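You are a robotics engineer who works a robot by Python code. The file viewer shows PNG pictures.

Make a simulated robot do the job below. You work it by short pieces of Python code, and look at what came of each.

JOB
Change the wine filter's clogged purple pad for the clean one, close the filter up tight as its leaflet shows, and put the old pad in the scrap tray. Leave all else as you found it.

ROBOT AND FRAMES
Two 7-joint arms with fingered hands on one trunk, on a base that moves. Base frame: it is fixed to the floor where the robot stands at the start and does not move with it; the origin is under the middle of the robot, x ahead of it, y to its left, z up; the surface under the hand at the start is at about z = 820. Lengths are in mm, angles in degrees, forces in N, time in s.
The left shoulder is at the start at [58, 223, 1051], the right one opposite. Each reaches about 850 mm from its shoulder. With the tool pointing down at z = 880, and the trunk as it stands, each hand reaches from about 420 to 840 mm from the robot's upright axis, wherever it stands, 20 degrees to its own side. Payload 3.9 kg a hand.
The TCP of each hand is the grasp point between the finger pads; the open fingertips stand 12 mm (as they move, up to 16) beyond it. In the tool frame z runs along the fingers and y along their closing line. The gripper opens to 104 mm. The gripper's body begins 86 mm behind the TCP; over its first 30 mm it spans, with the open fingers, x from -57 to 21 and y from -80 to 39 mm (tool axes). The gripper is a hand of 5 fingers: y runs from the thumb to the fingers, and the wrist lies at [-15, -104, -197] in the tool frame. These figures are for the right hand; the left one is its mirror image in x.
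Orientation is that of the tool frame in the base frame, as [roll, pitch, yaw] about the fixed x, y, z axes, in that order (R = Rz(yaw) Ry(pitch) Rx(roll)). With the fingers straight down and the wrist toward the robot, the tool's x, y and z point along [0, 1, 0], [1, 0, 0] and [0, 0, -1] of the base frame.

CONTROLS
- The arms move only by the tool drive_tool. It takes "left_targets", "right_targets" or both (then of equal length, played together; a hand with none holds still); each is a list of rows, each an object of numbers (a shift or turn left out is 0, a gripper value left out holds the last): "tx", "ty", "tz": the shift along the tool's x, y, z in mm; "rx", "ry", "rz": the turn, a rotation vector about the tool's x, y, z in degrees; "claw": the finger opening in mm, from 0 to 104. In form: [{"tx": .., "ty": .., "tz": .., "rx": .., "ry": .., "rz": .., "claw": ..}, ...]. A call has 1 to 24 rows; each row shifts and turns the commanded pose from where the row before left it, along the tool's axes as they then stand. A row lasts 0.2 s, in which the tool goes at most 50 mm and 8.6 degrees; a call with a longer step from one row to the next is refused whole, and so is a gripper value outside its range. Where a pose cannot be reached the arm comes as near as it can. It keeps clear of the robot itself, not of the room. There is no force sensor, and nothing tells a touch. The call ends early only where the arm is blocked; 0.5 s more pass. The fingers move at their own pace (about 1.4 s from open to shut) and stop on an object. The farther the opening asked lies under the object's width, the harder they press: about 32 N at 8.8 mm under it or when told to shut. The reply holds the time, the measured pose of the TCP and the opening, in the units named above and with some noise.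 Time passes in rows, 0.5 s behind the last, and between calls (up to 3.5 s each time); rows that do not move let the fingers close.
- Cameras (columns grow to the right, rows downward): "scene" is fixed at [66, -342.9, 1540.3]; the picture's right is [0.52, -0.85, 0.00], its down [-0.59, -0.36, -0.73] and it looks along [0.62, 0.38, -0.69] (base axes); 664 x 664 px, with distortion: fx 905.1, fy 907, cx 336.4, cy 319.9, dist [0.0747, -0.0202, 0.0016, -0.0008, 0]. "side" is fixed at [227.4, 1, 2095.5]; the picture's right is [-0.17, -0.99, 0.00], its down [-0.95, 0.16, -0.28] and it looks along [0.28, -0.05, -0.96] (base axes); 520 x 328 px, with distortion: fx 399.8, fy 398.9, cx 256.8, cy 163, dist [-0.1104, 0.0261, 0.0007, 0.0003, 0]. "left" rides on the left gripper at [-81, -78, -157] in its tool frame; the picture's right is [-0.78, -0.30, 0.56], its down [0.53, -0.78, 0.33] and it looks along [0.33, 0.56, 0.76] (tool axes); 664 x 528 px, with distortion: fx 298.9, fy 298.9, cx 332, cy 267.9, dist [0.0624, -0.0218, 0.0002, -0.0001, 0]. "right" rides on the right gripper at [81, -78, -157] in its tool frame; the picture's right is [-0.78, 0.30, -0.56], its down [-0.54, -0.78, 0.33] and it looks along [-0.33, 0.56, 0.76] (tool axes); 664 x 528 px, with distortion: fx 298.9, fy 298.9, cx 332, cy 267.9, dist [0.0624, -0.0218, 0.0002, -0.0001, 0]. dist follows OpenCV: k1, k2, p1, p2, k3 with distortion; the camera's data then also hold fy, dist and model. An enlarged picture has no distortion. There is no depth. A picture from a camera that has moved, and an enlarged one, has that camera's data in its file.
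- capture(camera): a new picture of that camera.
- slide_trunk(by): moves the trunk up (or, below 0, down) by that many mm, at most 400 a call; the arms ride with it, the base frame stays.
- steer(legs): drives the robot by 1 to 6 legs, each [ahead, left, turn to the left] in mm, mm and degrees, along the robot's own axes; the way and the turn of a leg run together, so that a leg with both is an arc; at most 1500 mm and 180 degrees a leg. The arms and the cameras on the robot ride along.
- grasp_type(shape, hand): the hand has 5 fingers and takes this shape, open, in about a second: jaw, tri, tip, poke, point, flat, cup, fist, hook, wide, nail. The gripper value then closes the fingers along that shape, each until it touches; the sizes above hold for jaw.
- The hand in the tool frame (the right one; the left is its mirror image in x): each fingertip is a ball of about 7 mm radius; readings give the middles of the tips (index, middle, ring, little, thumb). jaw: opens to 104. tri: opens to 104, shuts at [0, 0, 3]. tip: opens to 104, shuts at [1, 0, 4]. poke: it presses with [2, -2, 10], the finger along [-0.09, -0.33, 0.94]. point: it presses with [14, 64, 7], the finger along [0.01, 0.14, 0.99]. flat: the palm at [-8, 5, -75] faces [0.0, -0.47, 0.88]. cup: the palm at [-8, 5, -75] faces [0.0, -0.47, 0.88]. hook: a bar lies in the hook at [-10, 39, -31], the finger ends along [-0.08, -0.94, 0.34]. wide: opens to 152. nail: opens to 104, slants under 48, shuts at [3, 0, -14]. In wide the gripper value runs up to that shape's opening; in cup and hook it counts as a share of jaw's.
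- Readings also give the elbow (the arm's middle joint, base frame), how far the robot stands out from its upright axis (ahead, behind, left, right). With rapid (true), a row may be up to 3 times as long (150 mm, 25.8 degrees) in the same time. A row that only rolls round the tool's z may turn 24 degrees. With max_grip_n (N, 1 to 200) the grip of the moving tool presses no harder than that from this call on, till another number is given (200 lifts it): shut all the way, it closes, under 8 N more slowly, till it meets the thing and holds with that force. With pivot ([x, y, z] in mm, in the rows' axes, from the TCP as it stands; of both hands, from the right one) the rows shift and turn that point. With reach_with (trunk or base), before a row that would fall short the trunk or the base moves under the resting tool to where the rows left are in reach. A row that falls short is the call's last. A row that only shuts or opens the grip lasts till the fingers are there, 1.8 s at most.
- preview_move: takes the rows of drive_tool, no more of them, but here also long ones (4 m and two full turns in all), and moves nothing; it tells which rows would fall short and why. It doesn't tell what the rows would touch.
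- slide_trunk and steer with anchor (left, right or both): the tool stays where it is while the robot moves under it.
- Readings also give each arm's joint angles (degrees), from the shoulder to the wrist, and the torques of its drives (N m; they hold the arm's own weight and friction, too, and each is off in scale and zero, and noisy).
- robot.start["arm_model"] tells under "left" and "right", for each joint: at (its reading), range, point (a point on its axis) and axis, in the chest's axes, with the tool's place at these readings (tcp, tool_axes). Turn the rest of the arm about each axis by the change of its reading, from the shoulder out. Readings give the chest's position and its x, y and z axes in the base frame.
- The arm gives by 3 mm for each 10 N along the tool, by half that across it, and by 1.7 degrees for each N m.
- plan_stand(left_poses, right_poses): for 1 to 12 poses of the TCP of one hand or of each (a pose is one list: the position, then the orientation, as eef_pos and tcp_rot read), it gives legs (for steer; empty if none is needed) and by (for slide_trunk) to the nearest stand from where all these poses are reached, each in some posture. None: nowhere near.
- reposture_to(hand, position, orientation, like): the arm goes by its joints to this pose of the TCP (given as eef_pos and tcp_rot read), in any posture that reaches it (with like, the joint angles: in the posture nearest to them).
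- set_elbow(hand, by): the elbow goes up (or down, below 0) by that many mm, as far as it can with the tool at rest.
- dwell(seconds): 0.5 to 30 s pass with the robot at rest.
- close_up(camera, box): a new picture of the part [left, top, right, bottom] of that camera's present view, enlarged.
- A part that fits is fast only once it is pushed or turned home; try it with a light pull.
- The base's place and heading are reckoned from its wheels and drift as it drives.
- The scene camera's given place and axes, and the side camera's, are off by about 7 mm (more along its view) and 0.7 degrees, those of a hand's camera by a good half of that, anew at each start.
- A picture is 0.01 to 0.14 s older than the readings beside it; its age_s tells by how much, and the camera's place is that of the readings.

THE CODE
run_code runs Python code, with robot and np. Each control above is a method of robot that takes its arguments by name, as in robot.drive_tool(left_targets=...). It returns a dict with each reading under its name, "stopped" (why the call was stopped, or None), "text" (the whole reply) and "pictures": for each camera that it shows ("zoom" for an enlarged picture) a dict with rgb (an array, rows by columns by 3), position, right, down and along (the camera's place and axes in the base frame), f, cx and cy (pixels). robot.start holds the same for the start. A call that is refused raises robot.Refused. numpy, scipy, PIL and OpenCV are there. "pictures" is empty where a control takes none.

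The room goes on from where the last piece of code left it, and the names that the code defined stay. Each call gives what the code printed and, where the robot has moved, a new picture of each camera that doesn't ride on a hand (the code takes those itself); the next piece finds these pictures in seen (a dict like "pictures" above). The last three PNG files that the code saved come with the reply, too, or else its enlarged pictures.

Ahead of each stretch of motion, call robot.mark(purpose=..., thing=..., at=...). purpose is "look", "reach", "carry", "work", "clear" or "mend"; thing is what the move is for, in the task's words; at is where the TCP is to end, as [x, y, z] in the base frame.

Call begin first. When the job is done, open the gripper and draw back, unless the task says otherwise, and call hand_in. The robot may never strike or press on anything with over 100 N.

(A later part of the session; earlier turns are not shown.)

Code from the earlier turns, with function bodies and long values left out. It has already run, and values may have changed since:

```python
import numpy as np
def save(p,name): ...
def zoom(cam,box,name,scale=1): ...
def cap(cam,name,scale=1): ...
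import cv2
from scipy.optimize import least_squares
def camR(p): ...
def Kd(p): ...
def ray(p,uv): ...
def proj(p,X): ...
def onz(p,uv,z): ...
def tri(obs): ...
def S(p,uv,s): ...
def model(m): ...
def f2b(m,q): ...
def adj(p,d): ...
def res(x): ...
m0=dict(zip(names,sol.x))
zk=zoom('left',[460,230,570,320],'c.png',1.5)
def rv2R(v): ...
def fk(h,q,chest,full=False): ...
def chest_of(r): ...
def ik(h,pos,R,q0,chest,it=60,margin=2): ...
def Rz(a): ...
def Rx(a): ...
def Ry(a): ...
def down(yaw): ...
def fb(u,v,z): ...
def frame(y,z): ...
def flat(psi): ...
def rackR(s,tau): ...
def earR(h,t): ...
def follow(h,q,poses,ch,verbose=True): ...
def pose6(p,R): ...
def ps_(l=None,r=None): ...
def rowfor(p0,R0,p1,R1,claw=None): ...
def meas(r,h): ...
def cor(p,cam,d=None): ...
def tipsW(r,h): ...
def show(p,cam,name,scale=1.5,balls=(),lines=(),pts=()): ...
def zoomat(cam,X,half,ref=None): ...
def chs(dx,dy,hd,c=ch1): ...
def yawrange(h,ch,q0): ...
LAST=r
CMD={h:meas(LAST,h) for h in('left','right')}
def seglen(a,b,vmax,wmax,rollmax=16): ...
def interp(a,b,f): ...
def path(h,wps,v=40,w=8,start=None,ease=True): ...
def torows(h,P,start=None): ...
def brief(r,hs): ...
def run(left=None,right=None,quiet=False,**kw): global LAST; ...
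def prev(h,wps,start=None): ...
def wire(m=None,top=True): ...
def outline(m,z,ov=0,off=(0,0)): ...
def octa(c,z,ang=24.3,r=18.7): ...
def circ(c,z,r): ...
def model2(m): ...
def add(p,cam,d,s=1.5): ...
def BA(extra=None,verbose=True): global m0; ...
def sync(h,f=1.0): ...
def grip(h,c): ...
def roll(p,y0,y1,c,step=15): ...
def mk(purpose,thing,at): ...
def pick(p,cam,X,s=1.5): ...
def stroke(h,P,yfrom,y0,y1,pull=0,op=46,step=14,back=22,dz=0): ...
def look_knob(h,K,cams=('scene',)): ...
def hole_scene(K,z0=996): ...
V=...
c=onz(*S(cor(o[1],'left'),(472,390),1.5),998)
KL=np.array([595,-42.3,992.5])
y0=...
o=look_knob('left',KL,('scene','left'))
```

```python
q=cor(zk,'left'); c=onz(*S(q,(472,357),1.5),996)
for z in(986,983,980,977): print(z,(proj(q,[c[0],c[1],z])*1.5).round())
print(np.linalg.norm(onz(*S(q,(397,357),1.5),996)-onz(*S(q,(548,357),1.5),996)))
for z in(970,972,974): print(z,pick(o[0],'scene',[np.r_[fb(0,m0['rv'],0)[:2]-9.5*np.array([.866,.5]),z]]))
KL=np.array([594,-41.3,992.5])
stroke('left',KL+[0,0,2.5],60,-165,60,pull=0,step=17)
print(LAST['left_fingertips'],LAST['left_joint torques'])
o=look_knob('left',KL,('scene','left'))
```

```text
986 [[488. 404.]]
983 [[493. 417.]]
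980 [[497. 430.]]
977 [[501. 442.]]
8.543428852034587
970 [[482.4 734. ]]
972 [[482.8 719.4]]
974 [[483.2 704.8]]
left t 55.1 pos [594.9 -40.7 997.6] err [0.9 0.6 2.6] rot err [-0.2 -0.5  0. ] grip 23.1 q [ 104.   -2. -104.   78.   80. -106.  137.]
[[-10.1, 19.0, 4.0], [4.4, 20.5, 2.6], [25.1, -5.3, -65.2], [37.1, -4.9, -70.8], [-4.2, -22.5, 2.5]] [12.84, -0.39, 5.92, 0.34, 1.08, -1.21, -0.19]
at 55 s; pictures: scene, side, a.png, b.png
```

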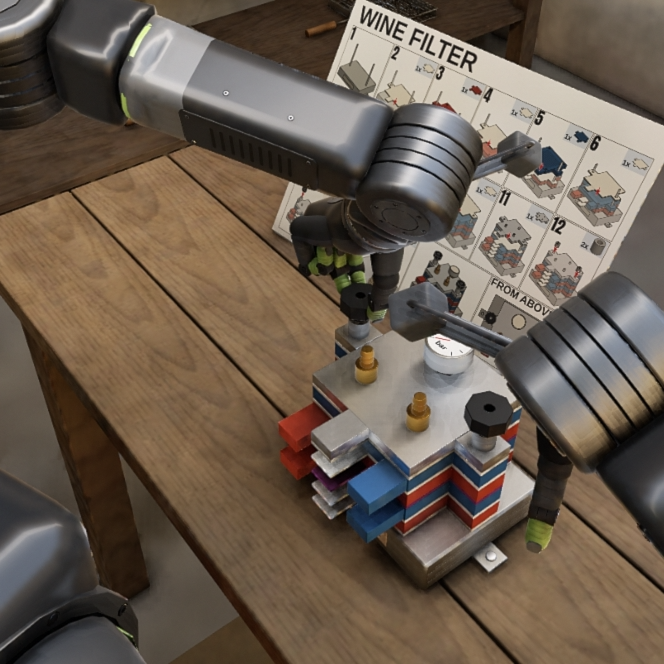

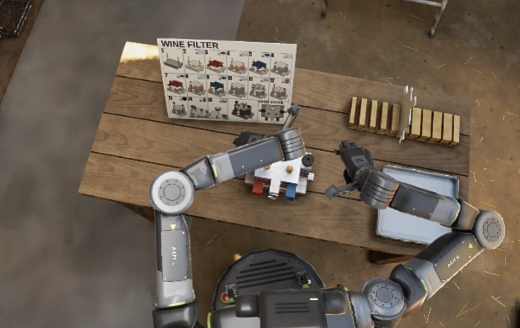

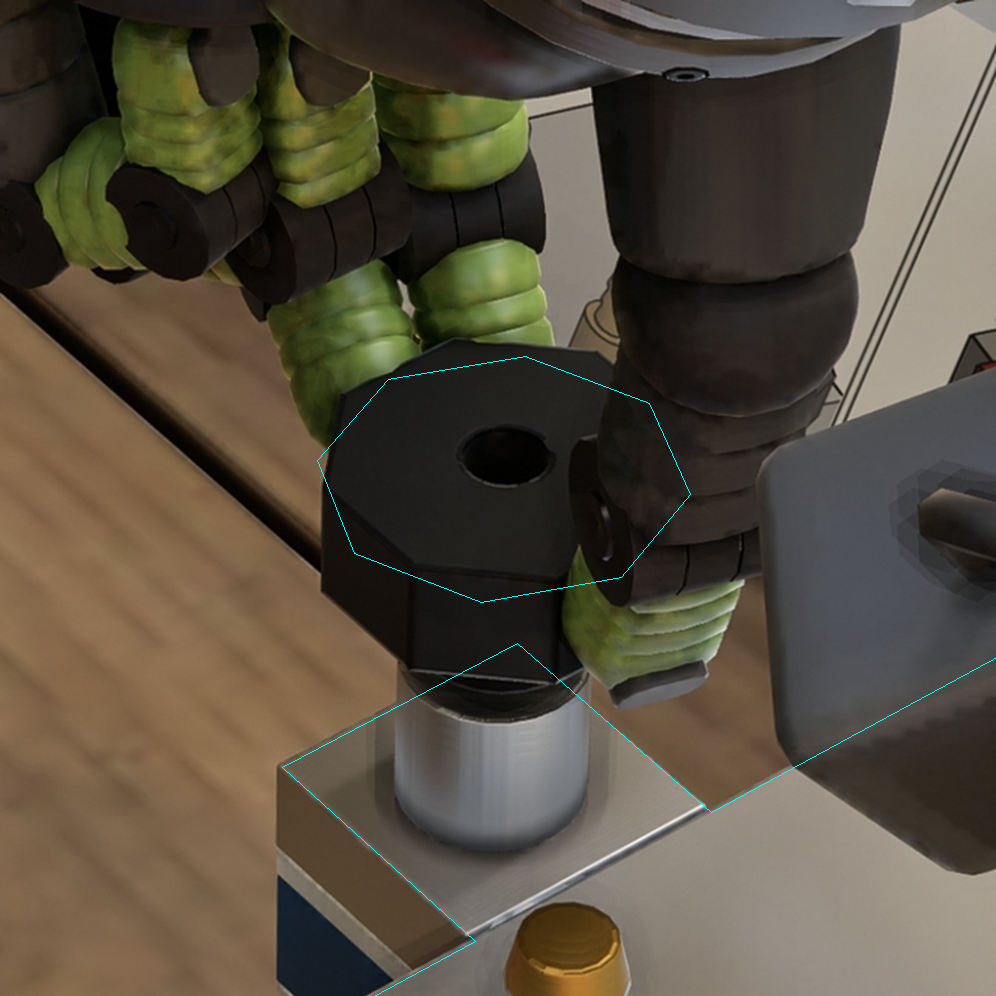

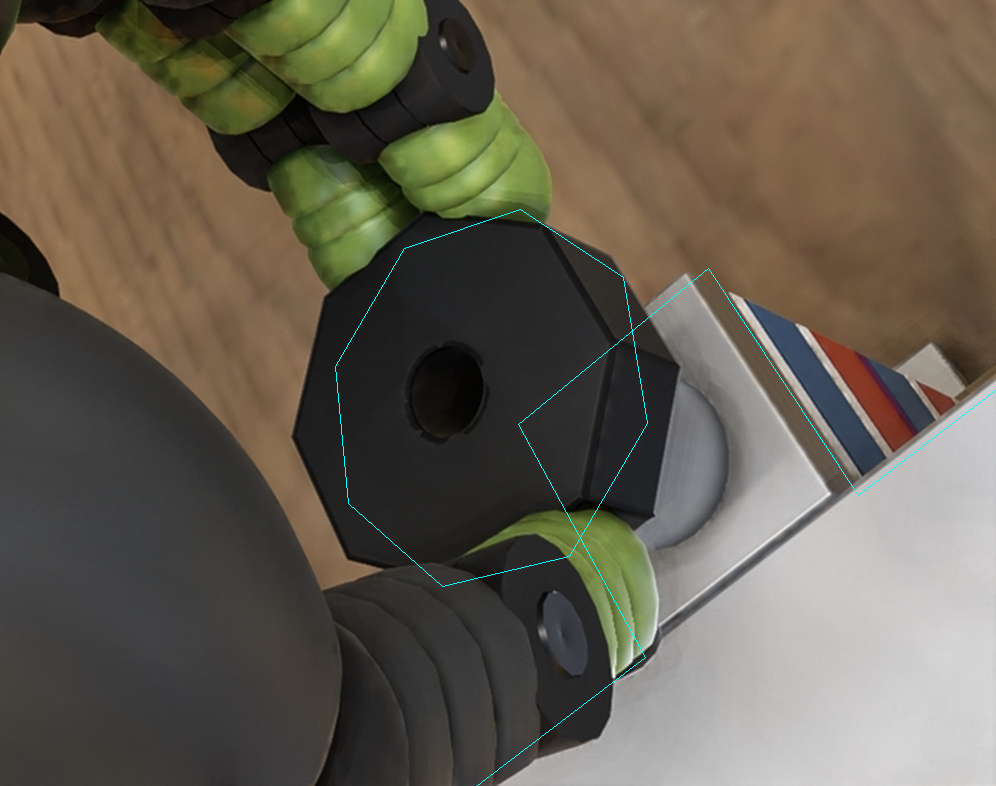

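```python
A=[]
for i in range(5):
    r=robot.capture(camera='left'); A.append(r['pictures']['left']['position'])
print(np.array(A), list(r.keys()))
def knob_height(K,zguess):
    p=zoomat('scene',[K[0],K[1],996],40); q=cor(p,'scene'); g=np.asarray(p['rgb']).astype(float).mean(2)
    g=cv2.GaussianBlur(g,(0,0),1.5); best=[]
    for z in np.arange(zguess-4,zguess+8,.1):
        for dx in(-.5,0,.5,1):
            c=np.array(K[:2])+dx*np.array([.52,-.85])
            i_=proj(q,circ(c,z,3.5)); o_=proj(q,circ(c,z,5.6))
            f=lambda uv:cv2.remap(g.astype(np.float32),uv[:,0].astype(np.float32)[None],uv[:,1].astype(np.float32)[None],cv2.INTER_LINEAR)[0]
            best.append((np.minimum(f(o_),45).mean()-f(i_).mean(),z,dx))
    return np.round(max(best),1),p
KLs=fb(0,m0['rv'],996)
print(knob_height(KLs,999)[0])
for k in range(2):
    stroke('left',KL+[0,0,3.3+.8*k],60,-165,60,pull=0,step=18)
    print(knob_height(KLs,1000+k)[0])
o=look_knob('left',KL,('scene','left'))
```

```text
[[ 623.1 -146.6 1156.7]
 [ 623.1 -146.6 1156.7]
 [ 623.1 -146.6 1156.7]
 [ 623.1 -146.6 1156.7]
 [ 623.1 -146.6 1156.7]] ['stopped', 'text', 'taken', 'pictures']
[ 27.7 998.8   0.5]
left t 64.5 pos [596.7 -44.  999.2] err [ 2.7 -2.7  3.4] rot err [-0.5 -0.8 -0.1] grip 22.7 q [ 104.   -2. -103.   78.   79. -106.  136.]
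[ 27.  999.6   0.5]
left t 74.1 pos [594.4 -41.9 999.7] err [ 0.4 -0.6  3.1] rot err [-0.4 -0.   0.2] grip 22.5 q [ 105.   -2. -103.   78.   80. -106.  136.]
[  25.9 1000.4   -0.5]
at 74 s; pictures: scene, side, a.png, b.png
```

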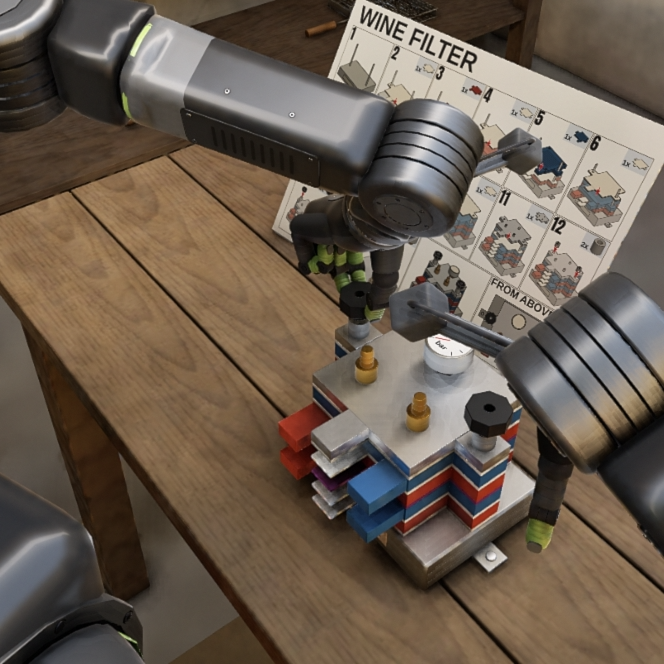

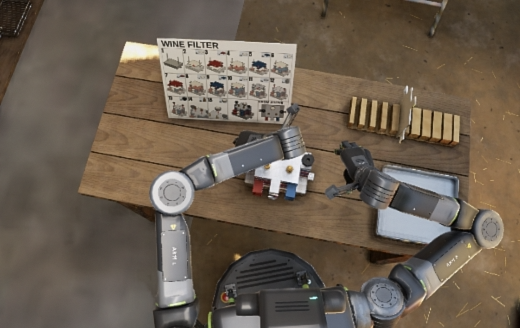

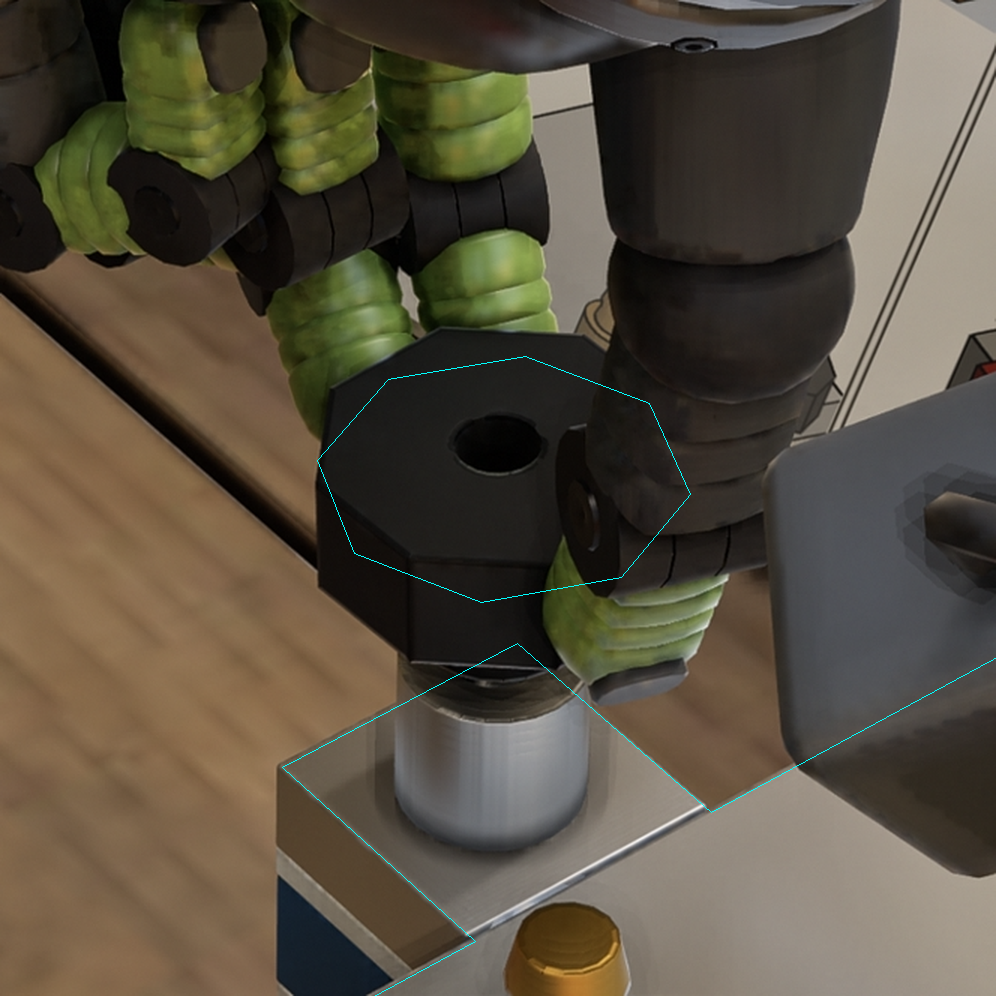

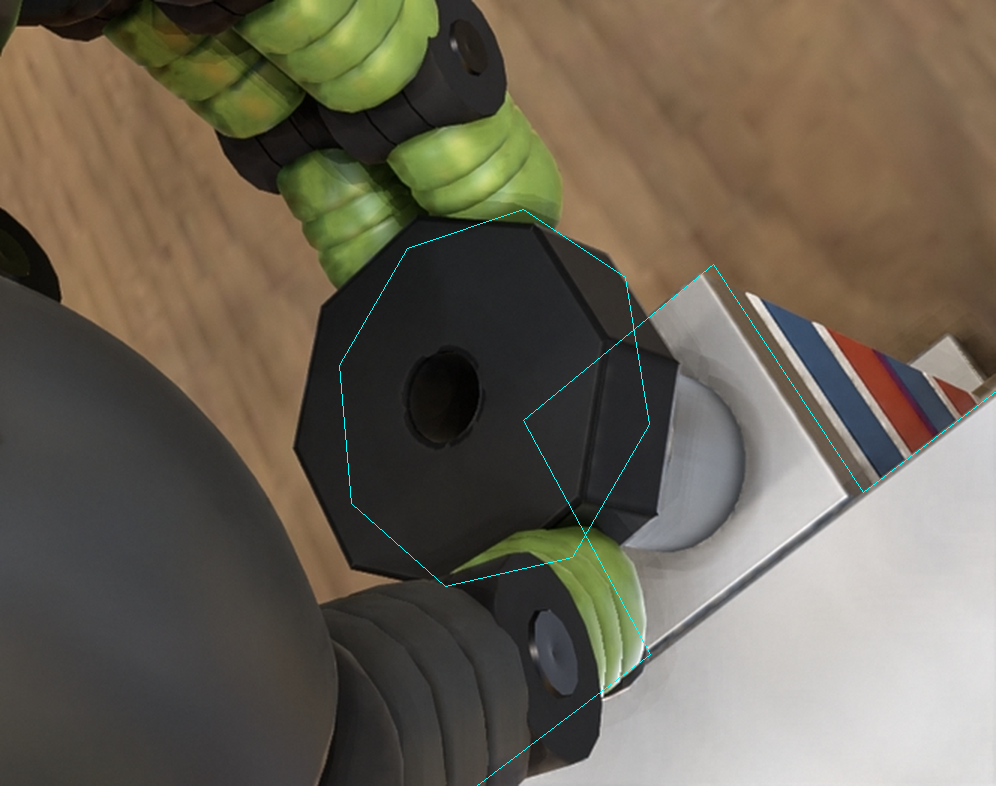

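```python
mk('work','lift the left knob off its rod',CMD['left'][0]+[0,0,5])
run(left=path('left',[(CMD['left'][0]+[0,0,5],down(60),0,3)]))
print(LAST['left_joint torques'],knob_height(KLs,1002)[0])
o=look_knob('left',KL,('scene','left'))
```

```text
left t 75.0 pos [ 593.5  -41.3 1001.9] err [-0.5  0.   0.3] rot err [-0.3  0.1  0.1] grip 22.5 q [ 104.   -2. -100.   78.   78. -109.  136.]
[15.8, 0.46, 6.18, -1.2, -0.39, -0.79, -0.1] [  22.8 1002.5   -0.5]
at 75 s; pictures: scene, side, a.png, b.png
```

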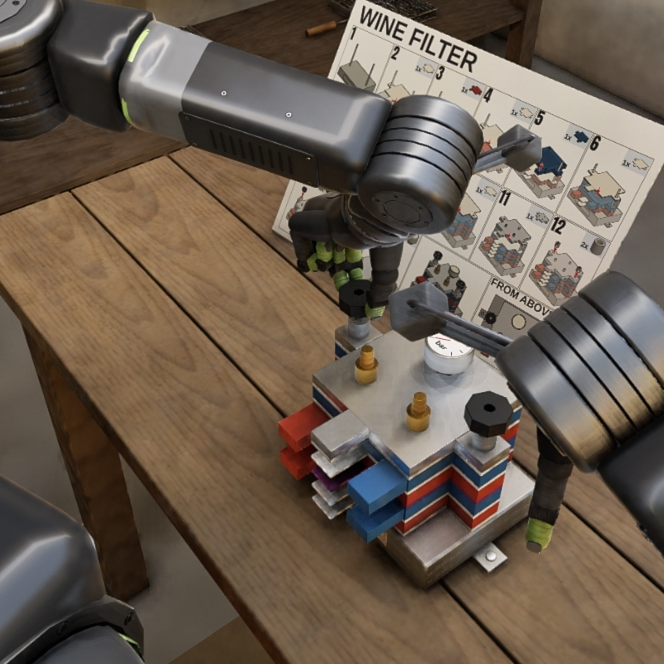

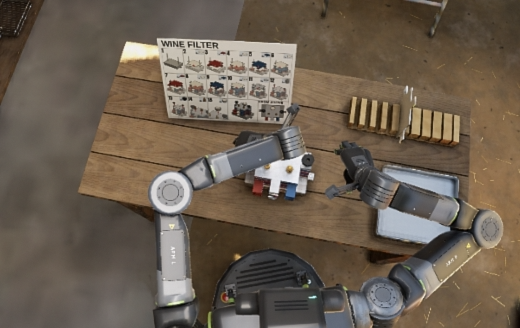

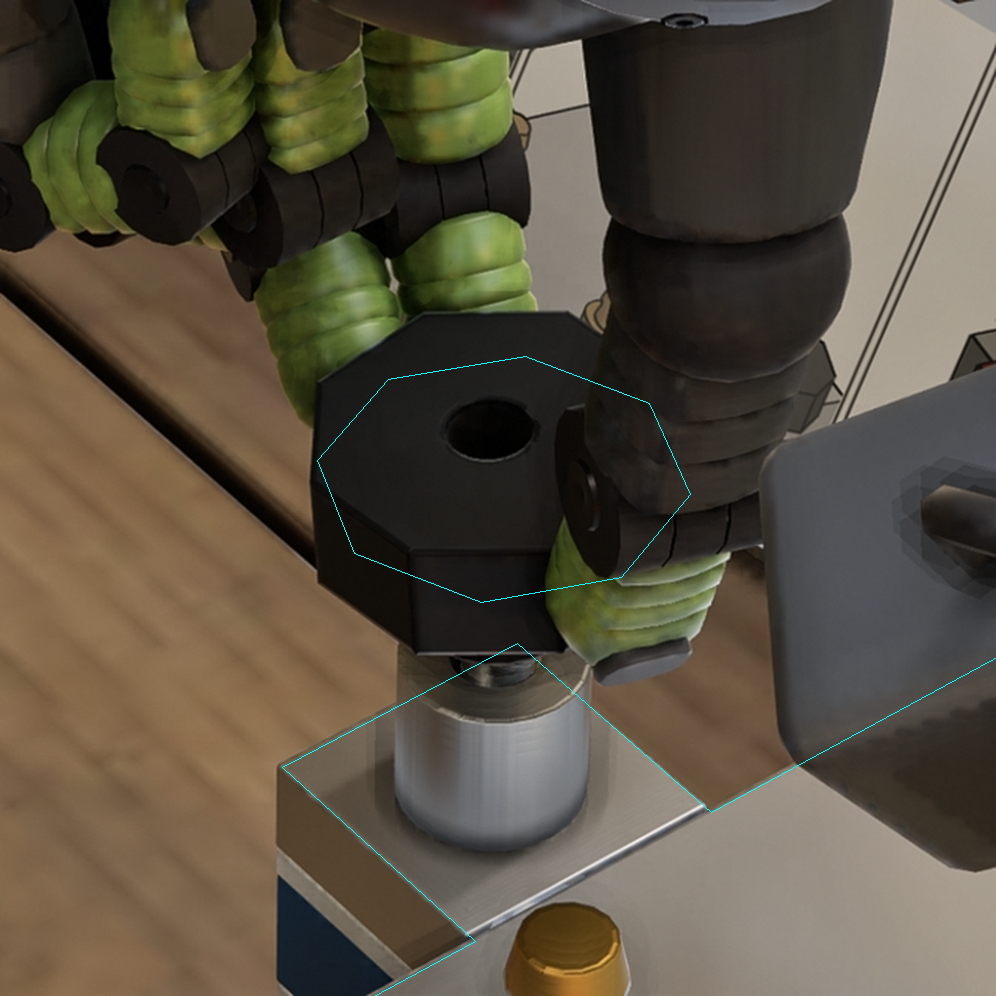

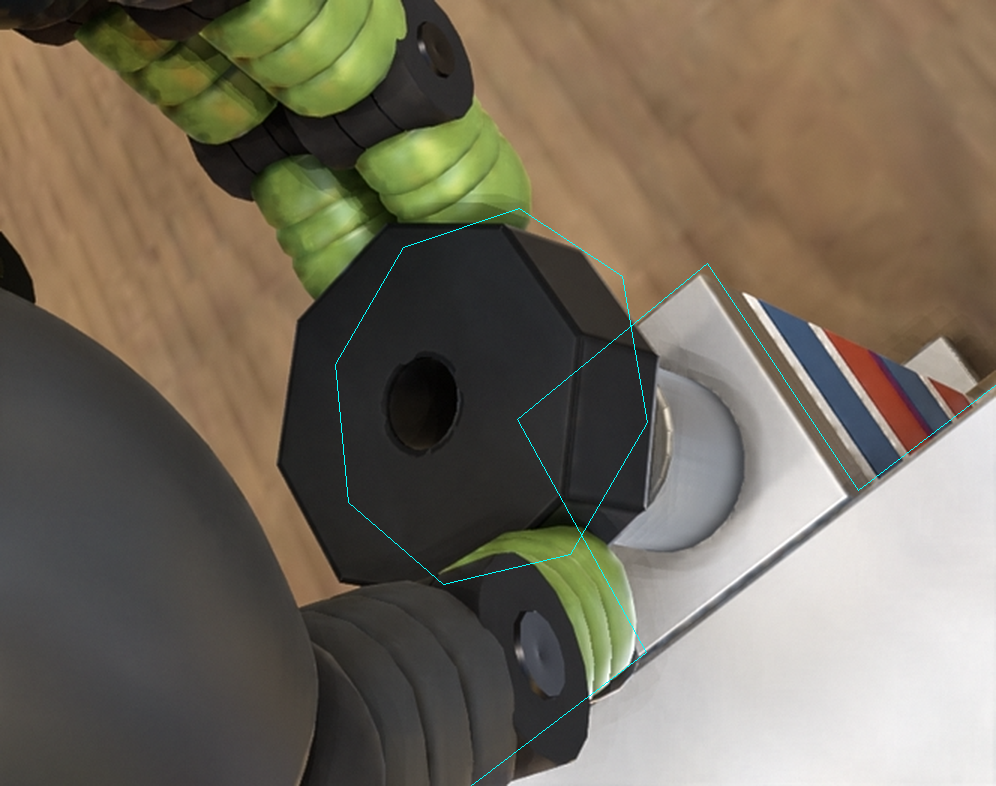

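```python
KLP=fb(70,190,819)
mk('carry','left knob, to the table beside the filter',KLP+[0,0,23])
c=CMD['left'][0]
run(left=path('left',[(c+[0,0,12],down(60),0,8),(c+[0,0,32],down(56),0,20),(fb(40,160,1010),down(20),0),(KLP+[0,0,90],down(-15),0),(KLP+[0,0,36],down(-20),0,25)]))
print(LAST['left_fingertips'])
pk=zoomat('left',KLP+[0,0,30],45); show(pk,'left','a.png',balls=tipsW(LAST,'left')[[0,1,4]],lines=[circ(KLP,819,9)])
pk2=zoomat('scene',KLP+[0,0,30],45); show(pk2,'scene','b.png',balls=tipsW(LAST,'left')[[0,1,4]],lines=[circ(KLP,819,9)])
pk3=zoomat('scene',fb(0,81,975),40); show(pk3,'scene','c.png',pts=[fb(0,m0['rv'],z) for z in(972,984)])
```

```text
left t 78.6 pos [697.6  34.7 853.9] err [ 0.1 -1.1 -1.1] rot err [-0.1  0.  -0. ] grip 25.0 q [  89.   23. -111.   79.   60.  -41.   56.]
[[-10.0, 14.5, 2.4], [11.7, 21.3, 3.4], [26.4, -4.6, -65.8], [37.3, -6.3, -70.8], [-0.2, -20.3, 2.3]]
at 79 s; pictures: scene, side, a.png, b.png, c.png
```

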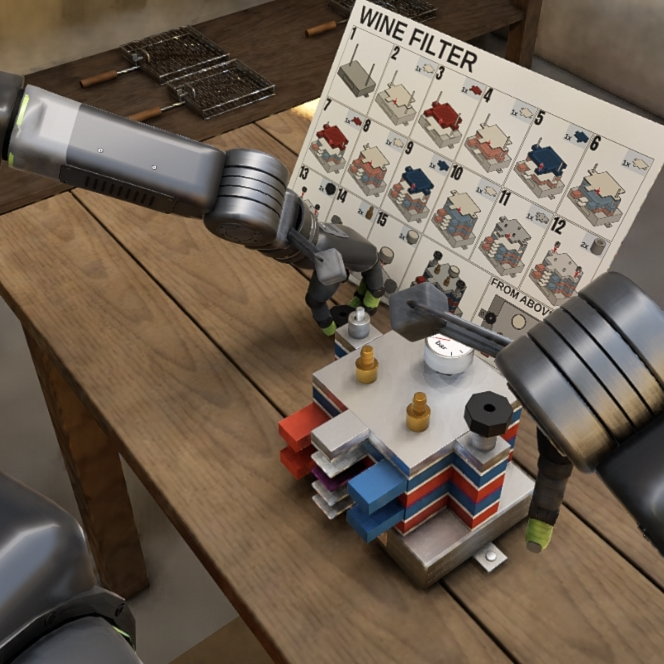

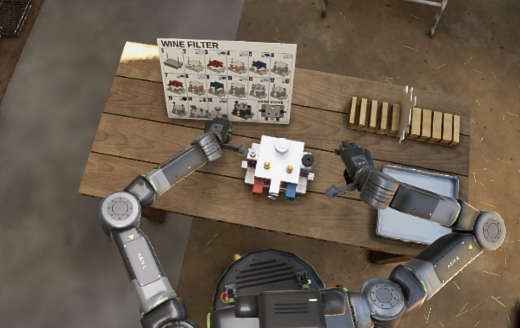

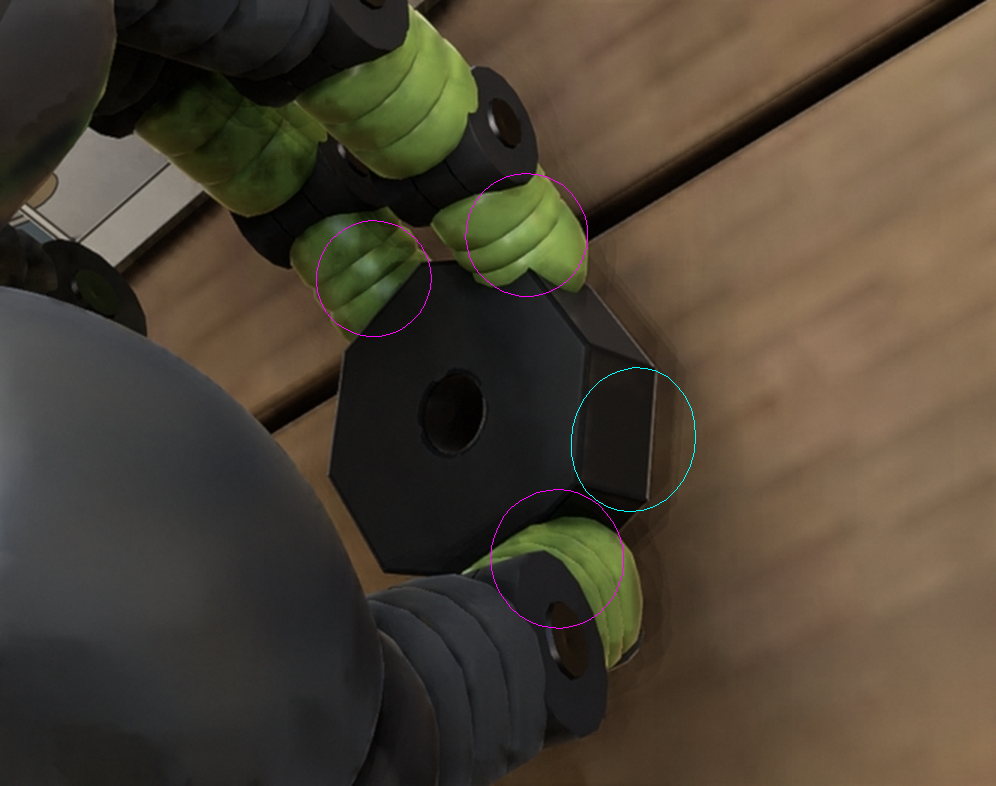

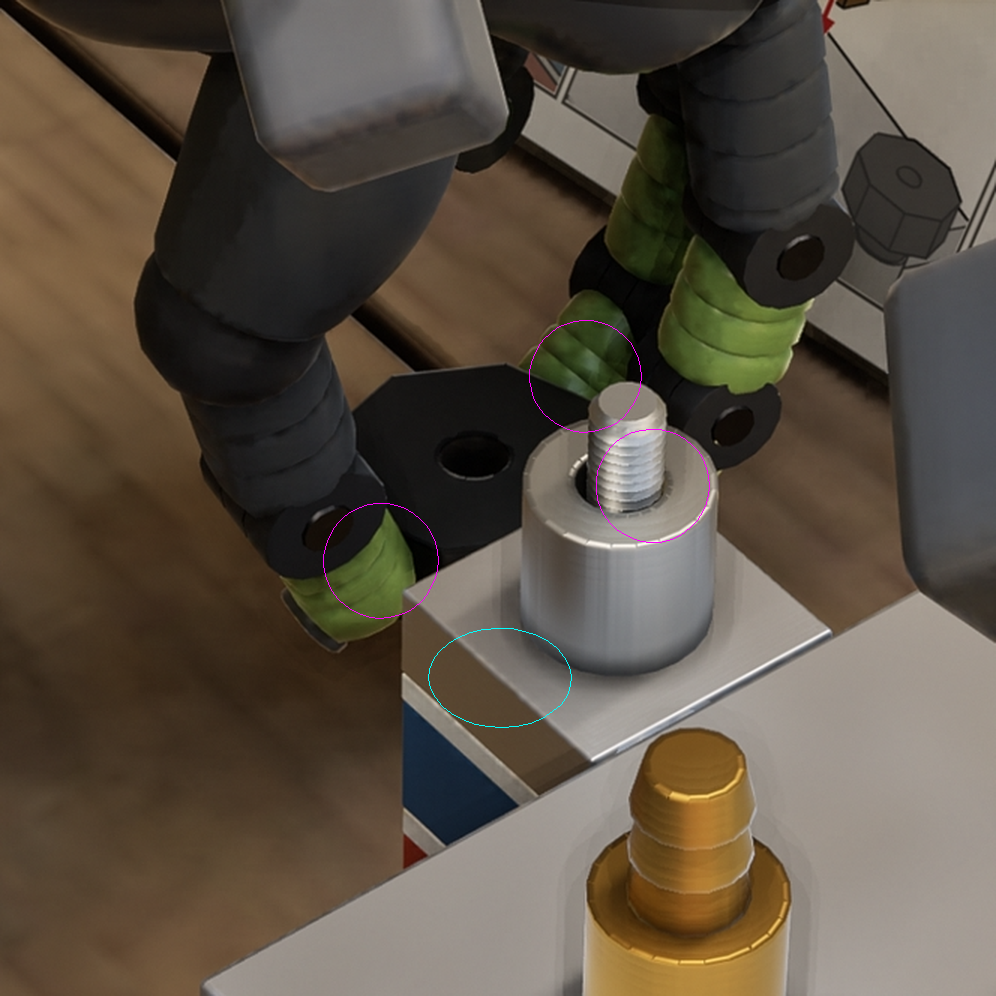

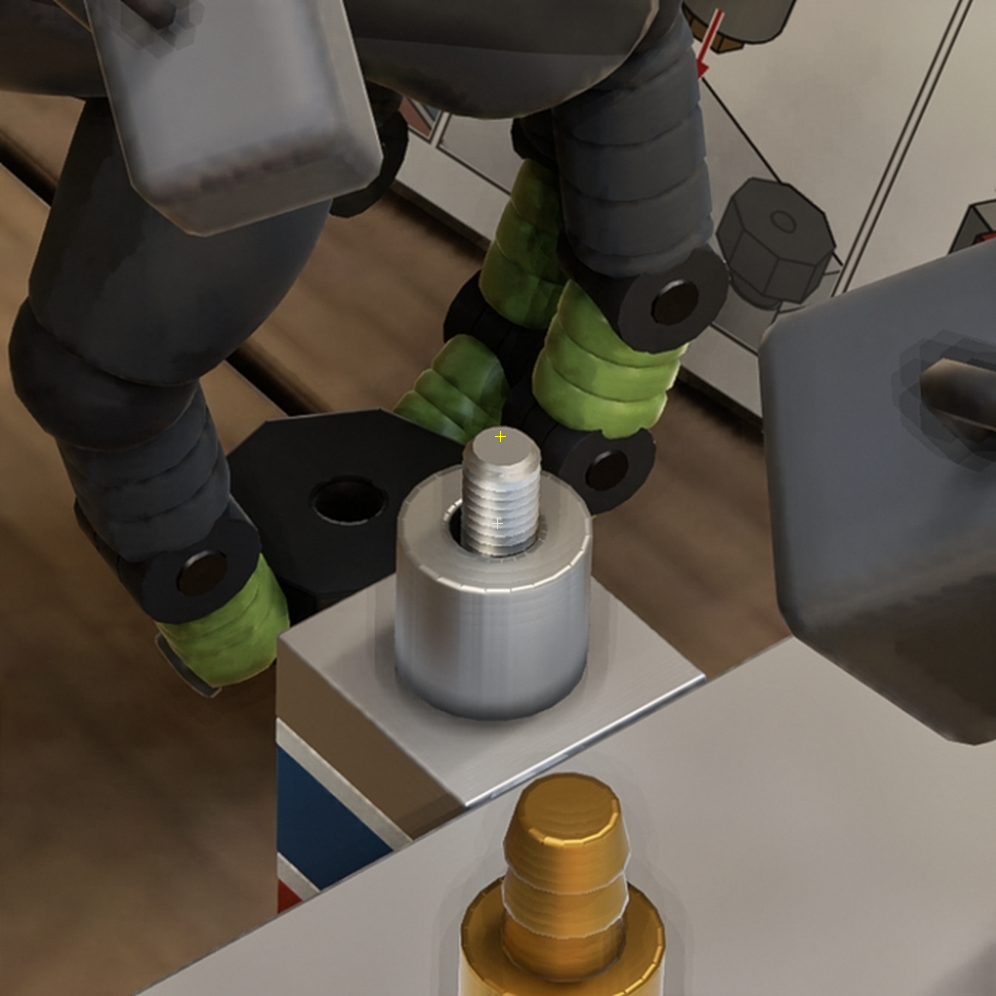

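```python
def fitpose(obs,x0):
    """obs: (corrected picture, uv, model point); x = position + rotvec"""
    def f(x):
        R=rv2R(x[3:]); return np.concatenate([proj(q,x[:3]+R@np.array(M,float))[0]-uv for q,uv,M in obs])
    s=least_squares(f,x0,x_scale=[1,1,1,.02,.02,.02]); return s.x[:3],rv2R(s.x[3:]),np.sqrt(np.mean(s.fun**2))
def kv(k,z=0): return [18.7*np.cos(np.radians(-45*k)),18.7*np.sin(np.radians(-45*k)),z]
q=cor(pk,'left'); q2=cor(pk2,'scene')
obs=[S(q,uv,1.5)+(M,) for uv,M in [((422,262),kv(0)),((528,270),kv(1)),((586,343),kv(2)),((579,483),kv(3)),((385,572),kv(5)),((330,474),kv(6)),((345,350),kv(7)),((453,413),[0,0,0]),((657,368),kv(2,-14)),((647,502),kv(3,-14))]]
P,R,e=fitpose(obs,np.r_[KLP+[0,0,35],0,0,-.3]); print(P,R[:,2]*57.3,e,'bottom',P-24*R[:,2])
obs.append(S(q2,(476,455),1.5)+([0,0,0],))
P,R,e=fitpose(obs,np.r_[KLP+[0,0,35],0,0,-.3]); print(P,R[:,2]*57.3,e,'bottom',P-24*R[:,2])
```

```text
[698.4  39.8 853.6] [ 2.1  1.  57.3] 2.2218033682544105 bottom [697.5  39.3 829.6]
[697.9  39.5 854.6] [ 2.4  1.3 57.2] 2.214609459355061 bottom [696.9  38.9 830.6]
at 79 s; pictures: none, as the robot has not moved
```

```python
run(left=path('left',[(KLP+[0,0,27],down(-20),0,9),(KLP+[0,0,24],down(-20),0,3)]))
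mk('clear','left knob',fb(10,220,1000))
run(left=grip('left',52)+path('left',[(KLP+[0,0,24],down(-20),52),(KLP+[0,0,60],down(-20),52,20)]))
pk=zoomat('left',KLP+[0,0,20],45); show(pk,'left','a.png',lines=[circ(KLP,843,18.7)])
KR=fb(0,-m0['rv'],992.5)
sync('right',1)
prev('right',[(KR+[0,0,30],down(-43.2))]+[(KR+[0,0,30],down(y)) for y in(-133.2,-223.2,-268.2,-313.2)])
prev('right',[(KR+[0,0,0],down(y)) for y in(-43.2,-133.2,-223.2,-268.2,-180,-90,0,20,31.8,46.8)])
```

```text
left t 79.3 pos [696.4  36.3 846. ] err [-1.1  0.5  3. ] rot err [-0.2  0.1  0.1] grip 25.3 q [  88.   23. -111.   78.   59.  -41.   56.]
left t 81.6 pos [694.9  36.6 881.9] err [-2.6  0.8  2.9] rot err [-0.1  0.   0.1] grip 52.4 q [  92.   24. -109.   81.   62.  -44.   54.]
right hand would fall short: row 5 (row 5: joint 3, 7 at its end (1 is at the shoulder); short by 1.0 mm and 5.0 degrees; another posture of the arm reaches the last pose; with reach_with the robot looks for a place from which the rows are in reach)
right fingertips at the last pose, as now bent (base frame): [[570.0, -147.0, 1021.0], [583.0, -158.0, 1020.0], [596.0, -170.0, 1024.0], [605.0, -182.0, 1043.0], [495.0, -237.0, 1022.0]]
every row is in reach
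right fingertips at the last pose, as now bent (base frame): [[570.0, -147.0, 991.0], [583.0, -158.0, 990.0], [596.0, -170.0, 994.0], [605.0, -182.0, 1013.0], [495.0, -237.0, 992.0]]
at 82 s; pictures: scene, side, a.png
```

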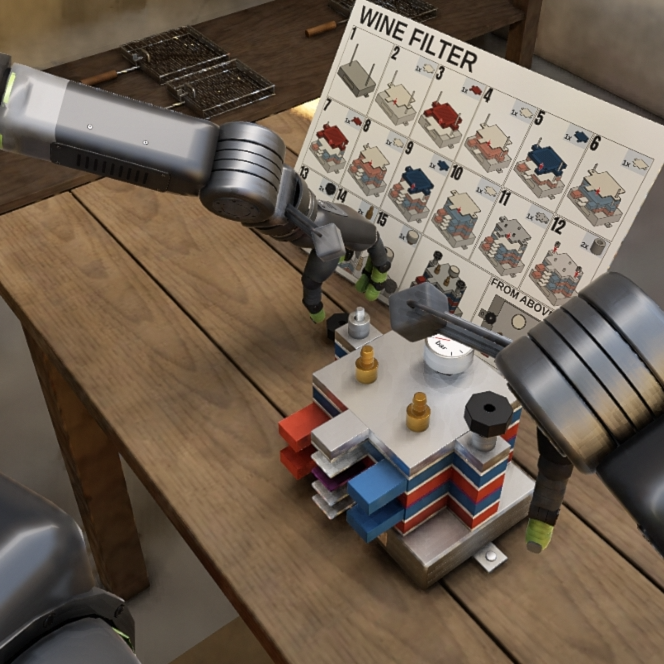

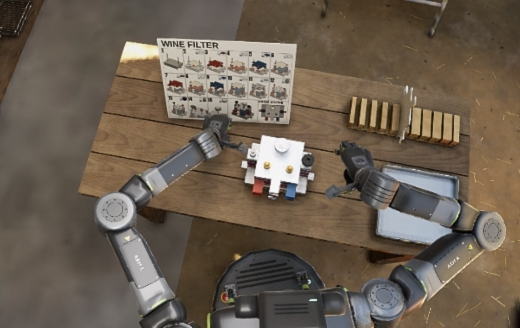

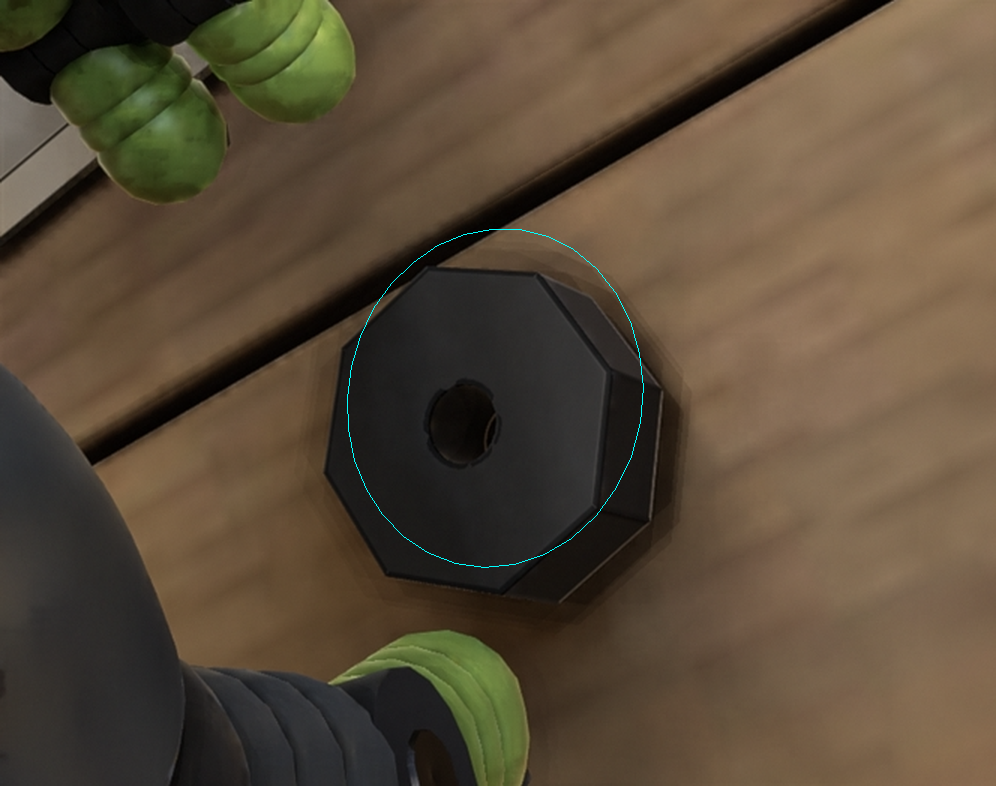

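```python
print(LAST['chest position'],LAST['chest axes'])
for i in range(3):
    r=robot.dwell(seconds=0.5); LAST=r; brief(r,['left','right']); print(r['chest position'],r['robot x, y, heading'],robot.capture(camera='left')['pictures']['left']['position'])
```

```text
[83.3, -25.7, 1186.5] [[0.9995, -0.0002, -0.0323], [0.0002, 1.0, 0.0011], [0.0323, -0.0011, 0.9995]]
left t 82.1 pos [694.7  36.4 881.8] err [-2.8  0.6  2.8] rot err [-0.1  0.   0.1] grip 52.4 q [  92.   24. -109.   81.   62.  -44.   54.]
right t 82.1 pos [ 475.5 -278.2 1038.7] err [-0.2  0.2  0. ] rot err [0.  0.1 0. ] grip 103.6 q [  65.   70.  -47.  139. -116.   92. -119.]
[83.4, -25.6, 1186.5] [97.9, -24.5, -0.0] [ 594.4  -11.9 1038.6]
left t 82.6 pos [694.8  36.5 881.7] err [-2.7  0.7  2.7] rot err [-0.1  0.   0.1] grip 52.4 q [  92.   24. -109.   81.   62.  -44.   54.]
right t 82.6 pos [ 475.6 -278.2 1038.8] err [-0.1  0.2  0.1] rot err [0. 0. 0.] grip 103.6 q [  65.   70.  -47.  139. -116.   92. -119.]
[83.4, -25.6, 1186.5] [97.9, -24.5, -0.0] [ 594.5  -11.8 1038.6]
left t 83.1 pos [694.8  36.5 881.7] err [-2.7  0.7  2.7] rot err [-0.1  0.   0.1] grip 52.4 q [  92.   24. -109.   81.   62.  -44.   54.]
right t 83.1 pos [ 475.6 -278.3 1038.7] err [-0.1  0.1  0. ] rot err [0. 0. 0.] grip 103.6 q [  65.   70.  -47.  139. -116.   92. -119.]
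[83.4, -25.6, 1186.5] [97.9, -24.5, -0.0] [ 594.5  -11.8 1038.6]
at 83 s; pictures: scene, side
```

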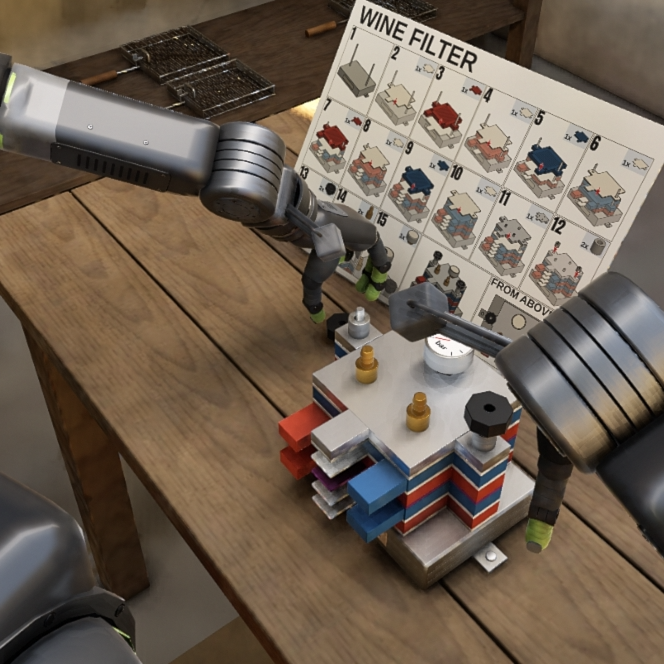

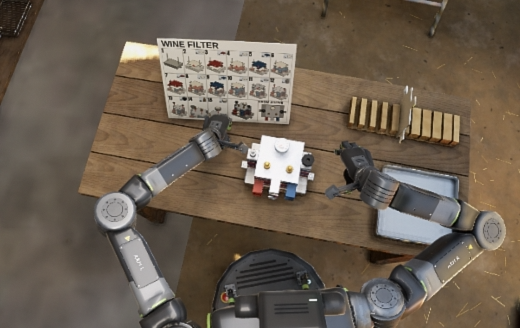

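```python
pl4=robot.capture(camera='left')['pictures']['left']
show(pl4,'left','a.png',lines=[wire()],pts=[f2b(m0,model2(m0)[k]) for k in('baseFL','baseBL','boltL')])
T=tipsW(LAST,'left')
p_=zoomat('scene',(T[0]+T[4])/2,50); show(p_,'scene','b.png',balls=T[[0,1,4]],lines=[circ(KLP,843,18.7)])
pl5=zoomat('left',fb(0,100,860),70); show(pl5,'left','c.png',lines=[wire()],pts=[f2b(m0,model2(m0)[k]) for k in('baseFL','baseBL','boltL')])
```

```text
at 83 s; pictures: a.png, b.png, c.png
```

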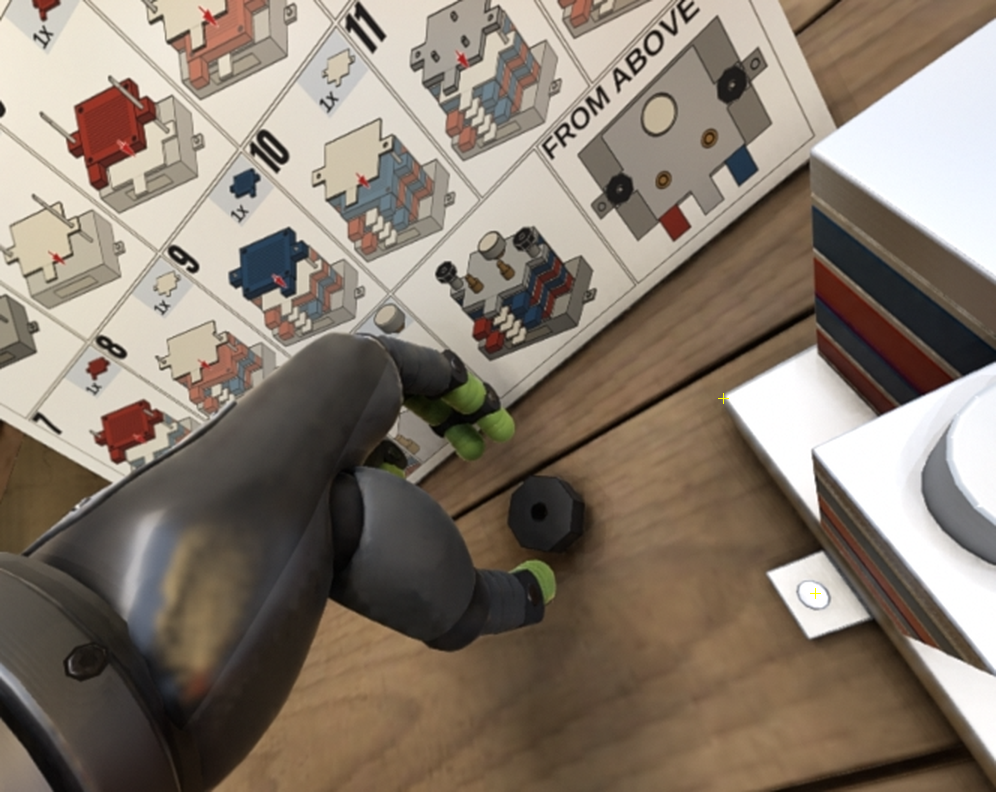

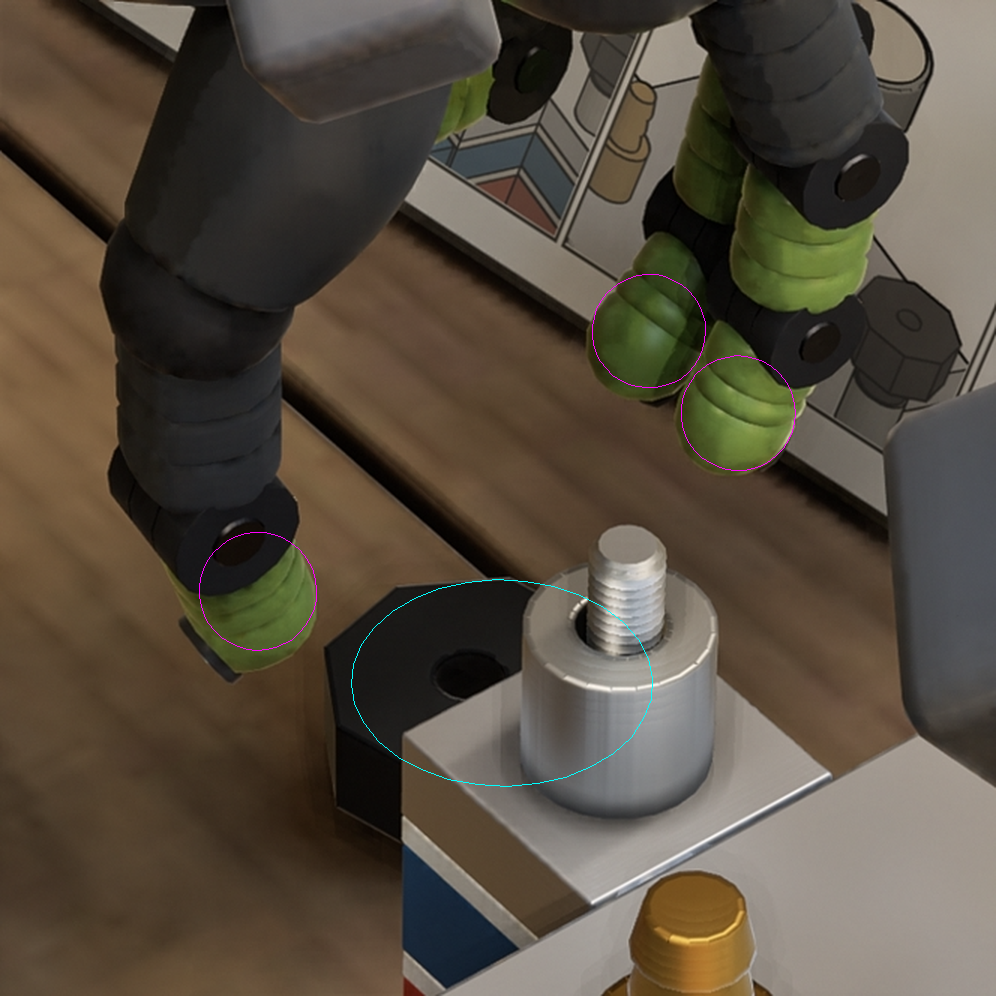

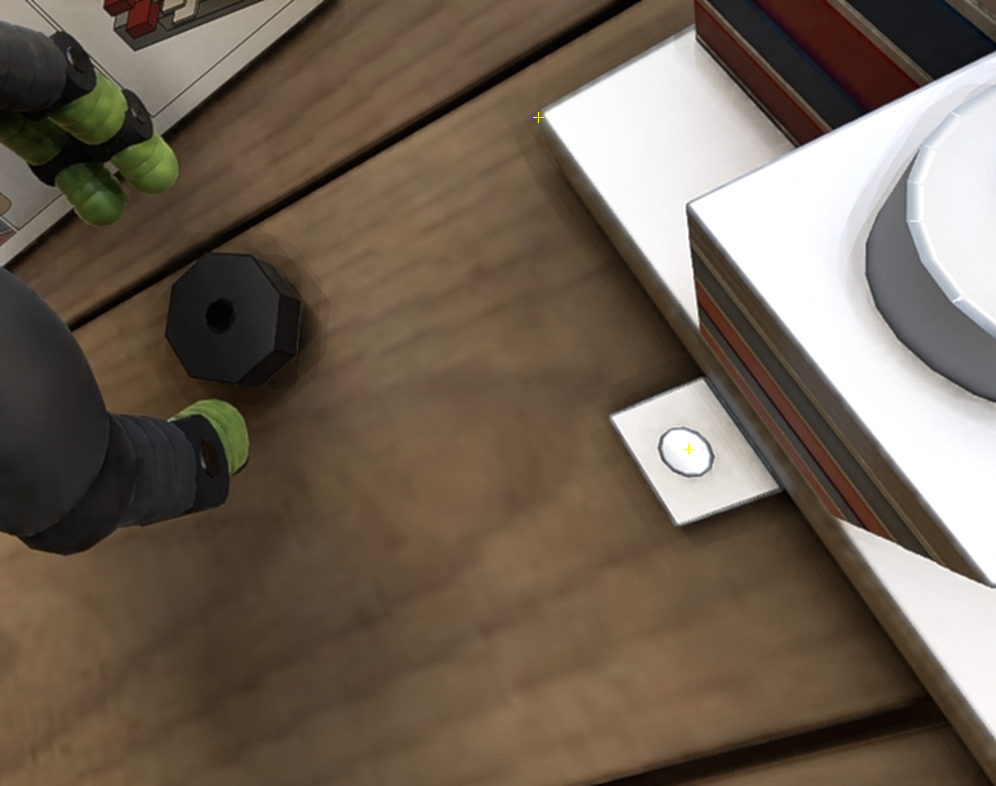

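```python
KLTAB=onz(*S(cor(pk,'left'),(462,424),1.5),843); print('left knob on table',KLTAB, tri([S(cor(pk,'left'),(462,424),1.5),S(cor(p_,'scene'),(470,676),1.5)]))
mk('reach','right knob of the wine filter',KR)
LAST=robot.grasp_type(shape='tri',hand='right')
H=KR+[0,0,30]
Rr=path('right',[(H+[-20,-30,5],down(-24),80),(H,down(-48),56)])+roll(H,-48,-268.2,56,step=20)
Ll=path('left',[(fb(40,200,950),earR('left',10),52,25),(fb(0,195,975),earR('left',25),52,20)])
run(left=Ll,right=Rr)
pr3=zoomat('right',fb(0,-20,960),110); show(pr3,'right','a.png',balls=tipsW(LAST,'right')[[0,1,4]],lines=[wire(),octa(KR,m0['zk'])])
pl6=zoomat('left',fb(0,20,930),110); show(pl6,'left','b.png',lines=[wire(),octa(KR,m0['zk'])])
```

```text
left knob on table [697.5  40.4 843. ] (array([698.9,  41.3, 840.1]), [0.0, 0.0])
left t 89.3 pos [629.8  65.9 975.5] err [-3.9  0.9  0.5] rot err [ 0.1 -0.1  0.2] grip 52.4 q [  95.   45. -101.   98.   88.  -37.   42.]
right t 89.3 pos [ 534.8 -193.4 1023.8] err [-2.   0.7  1.3] rot err [-0.2 -0.   0. ] grip 56.6 q [ 122.   49. -126.  100.  -39.   54.  116.]
at 89 s; pictures: scene, side, a.png, b.png
```

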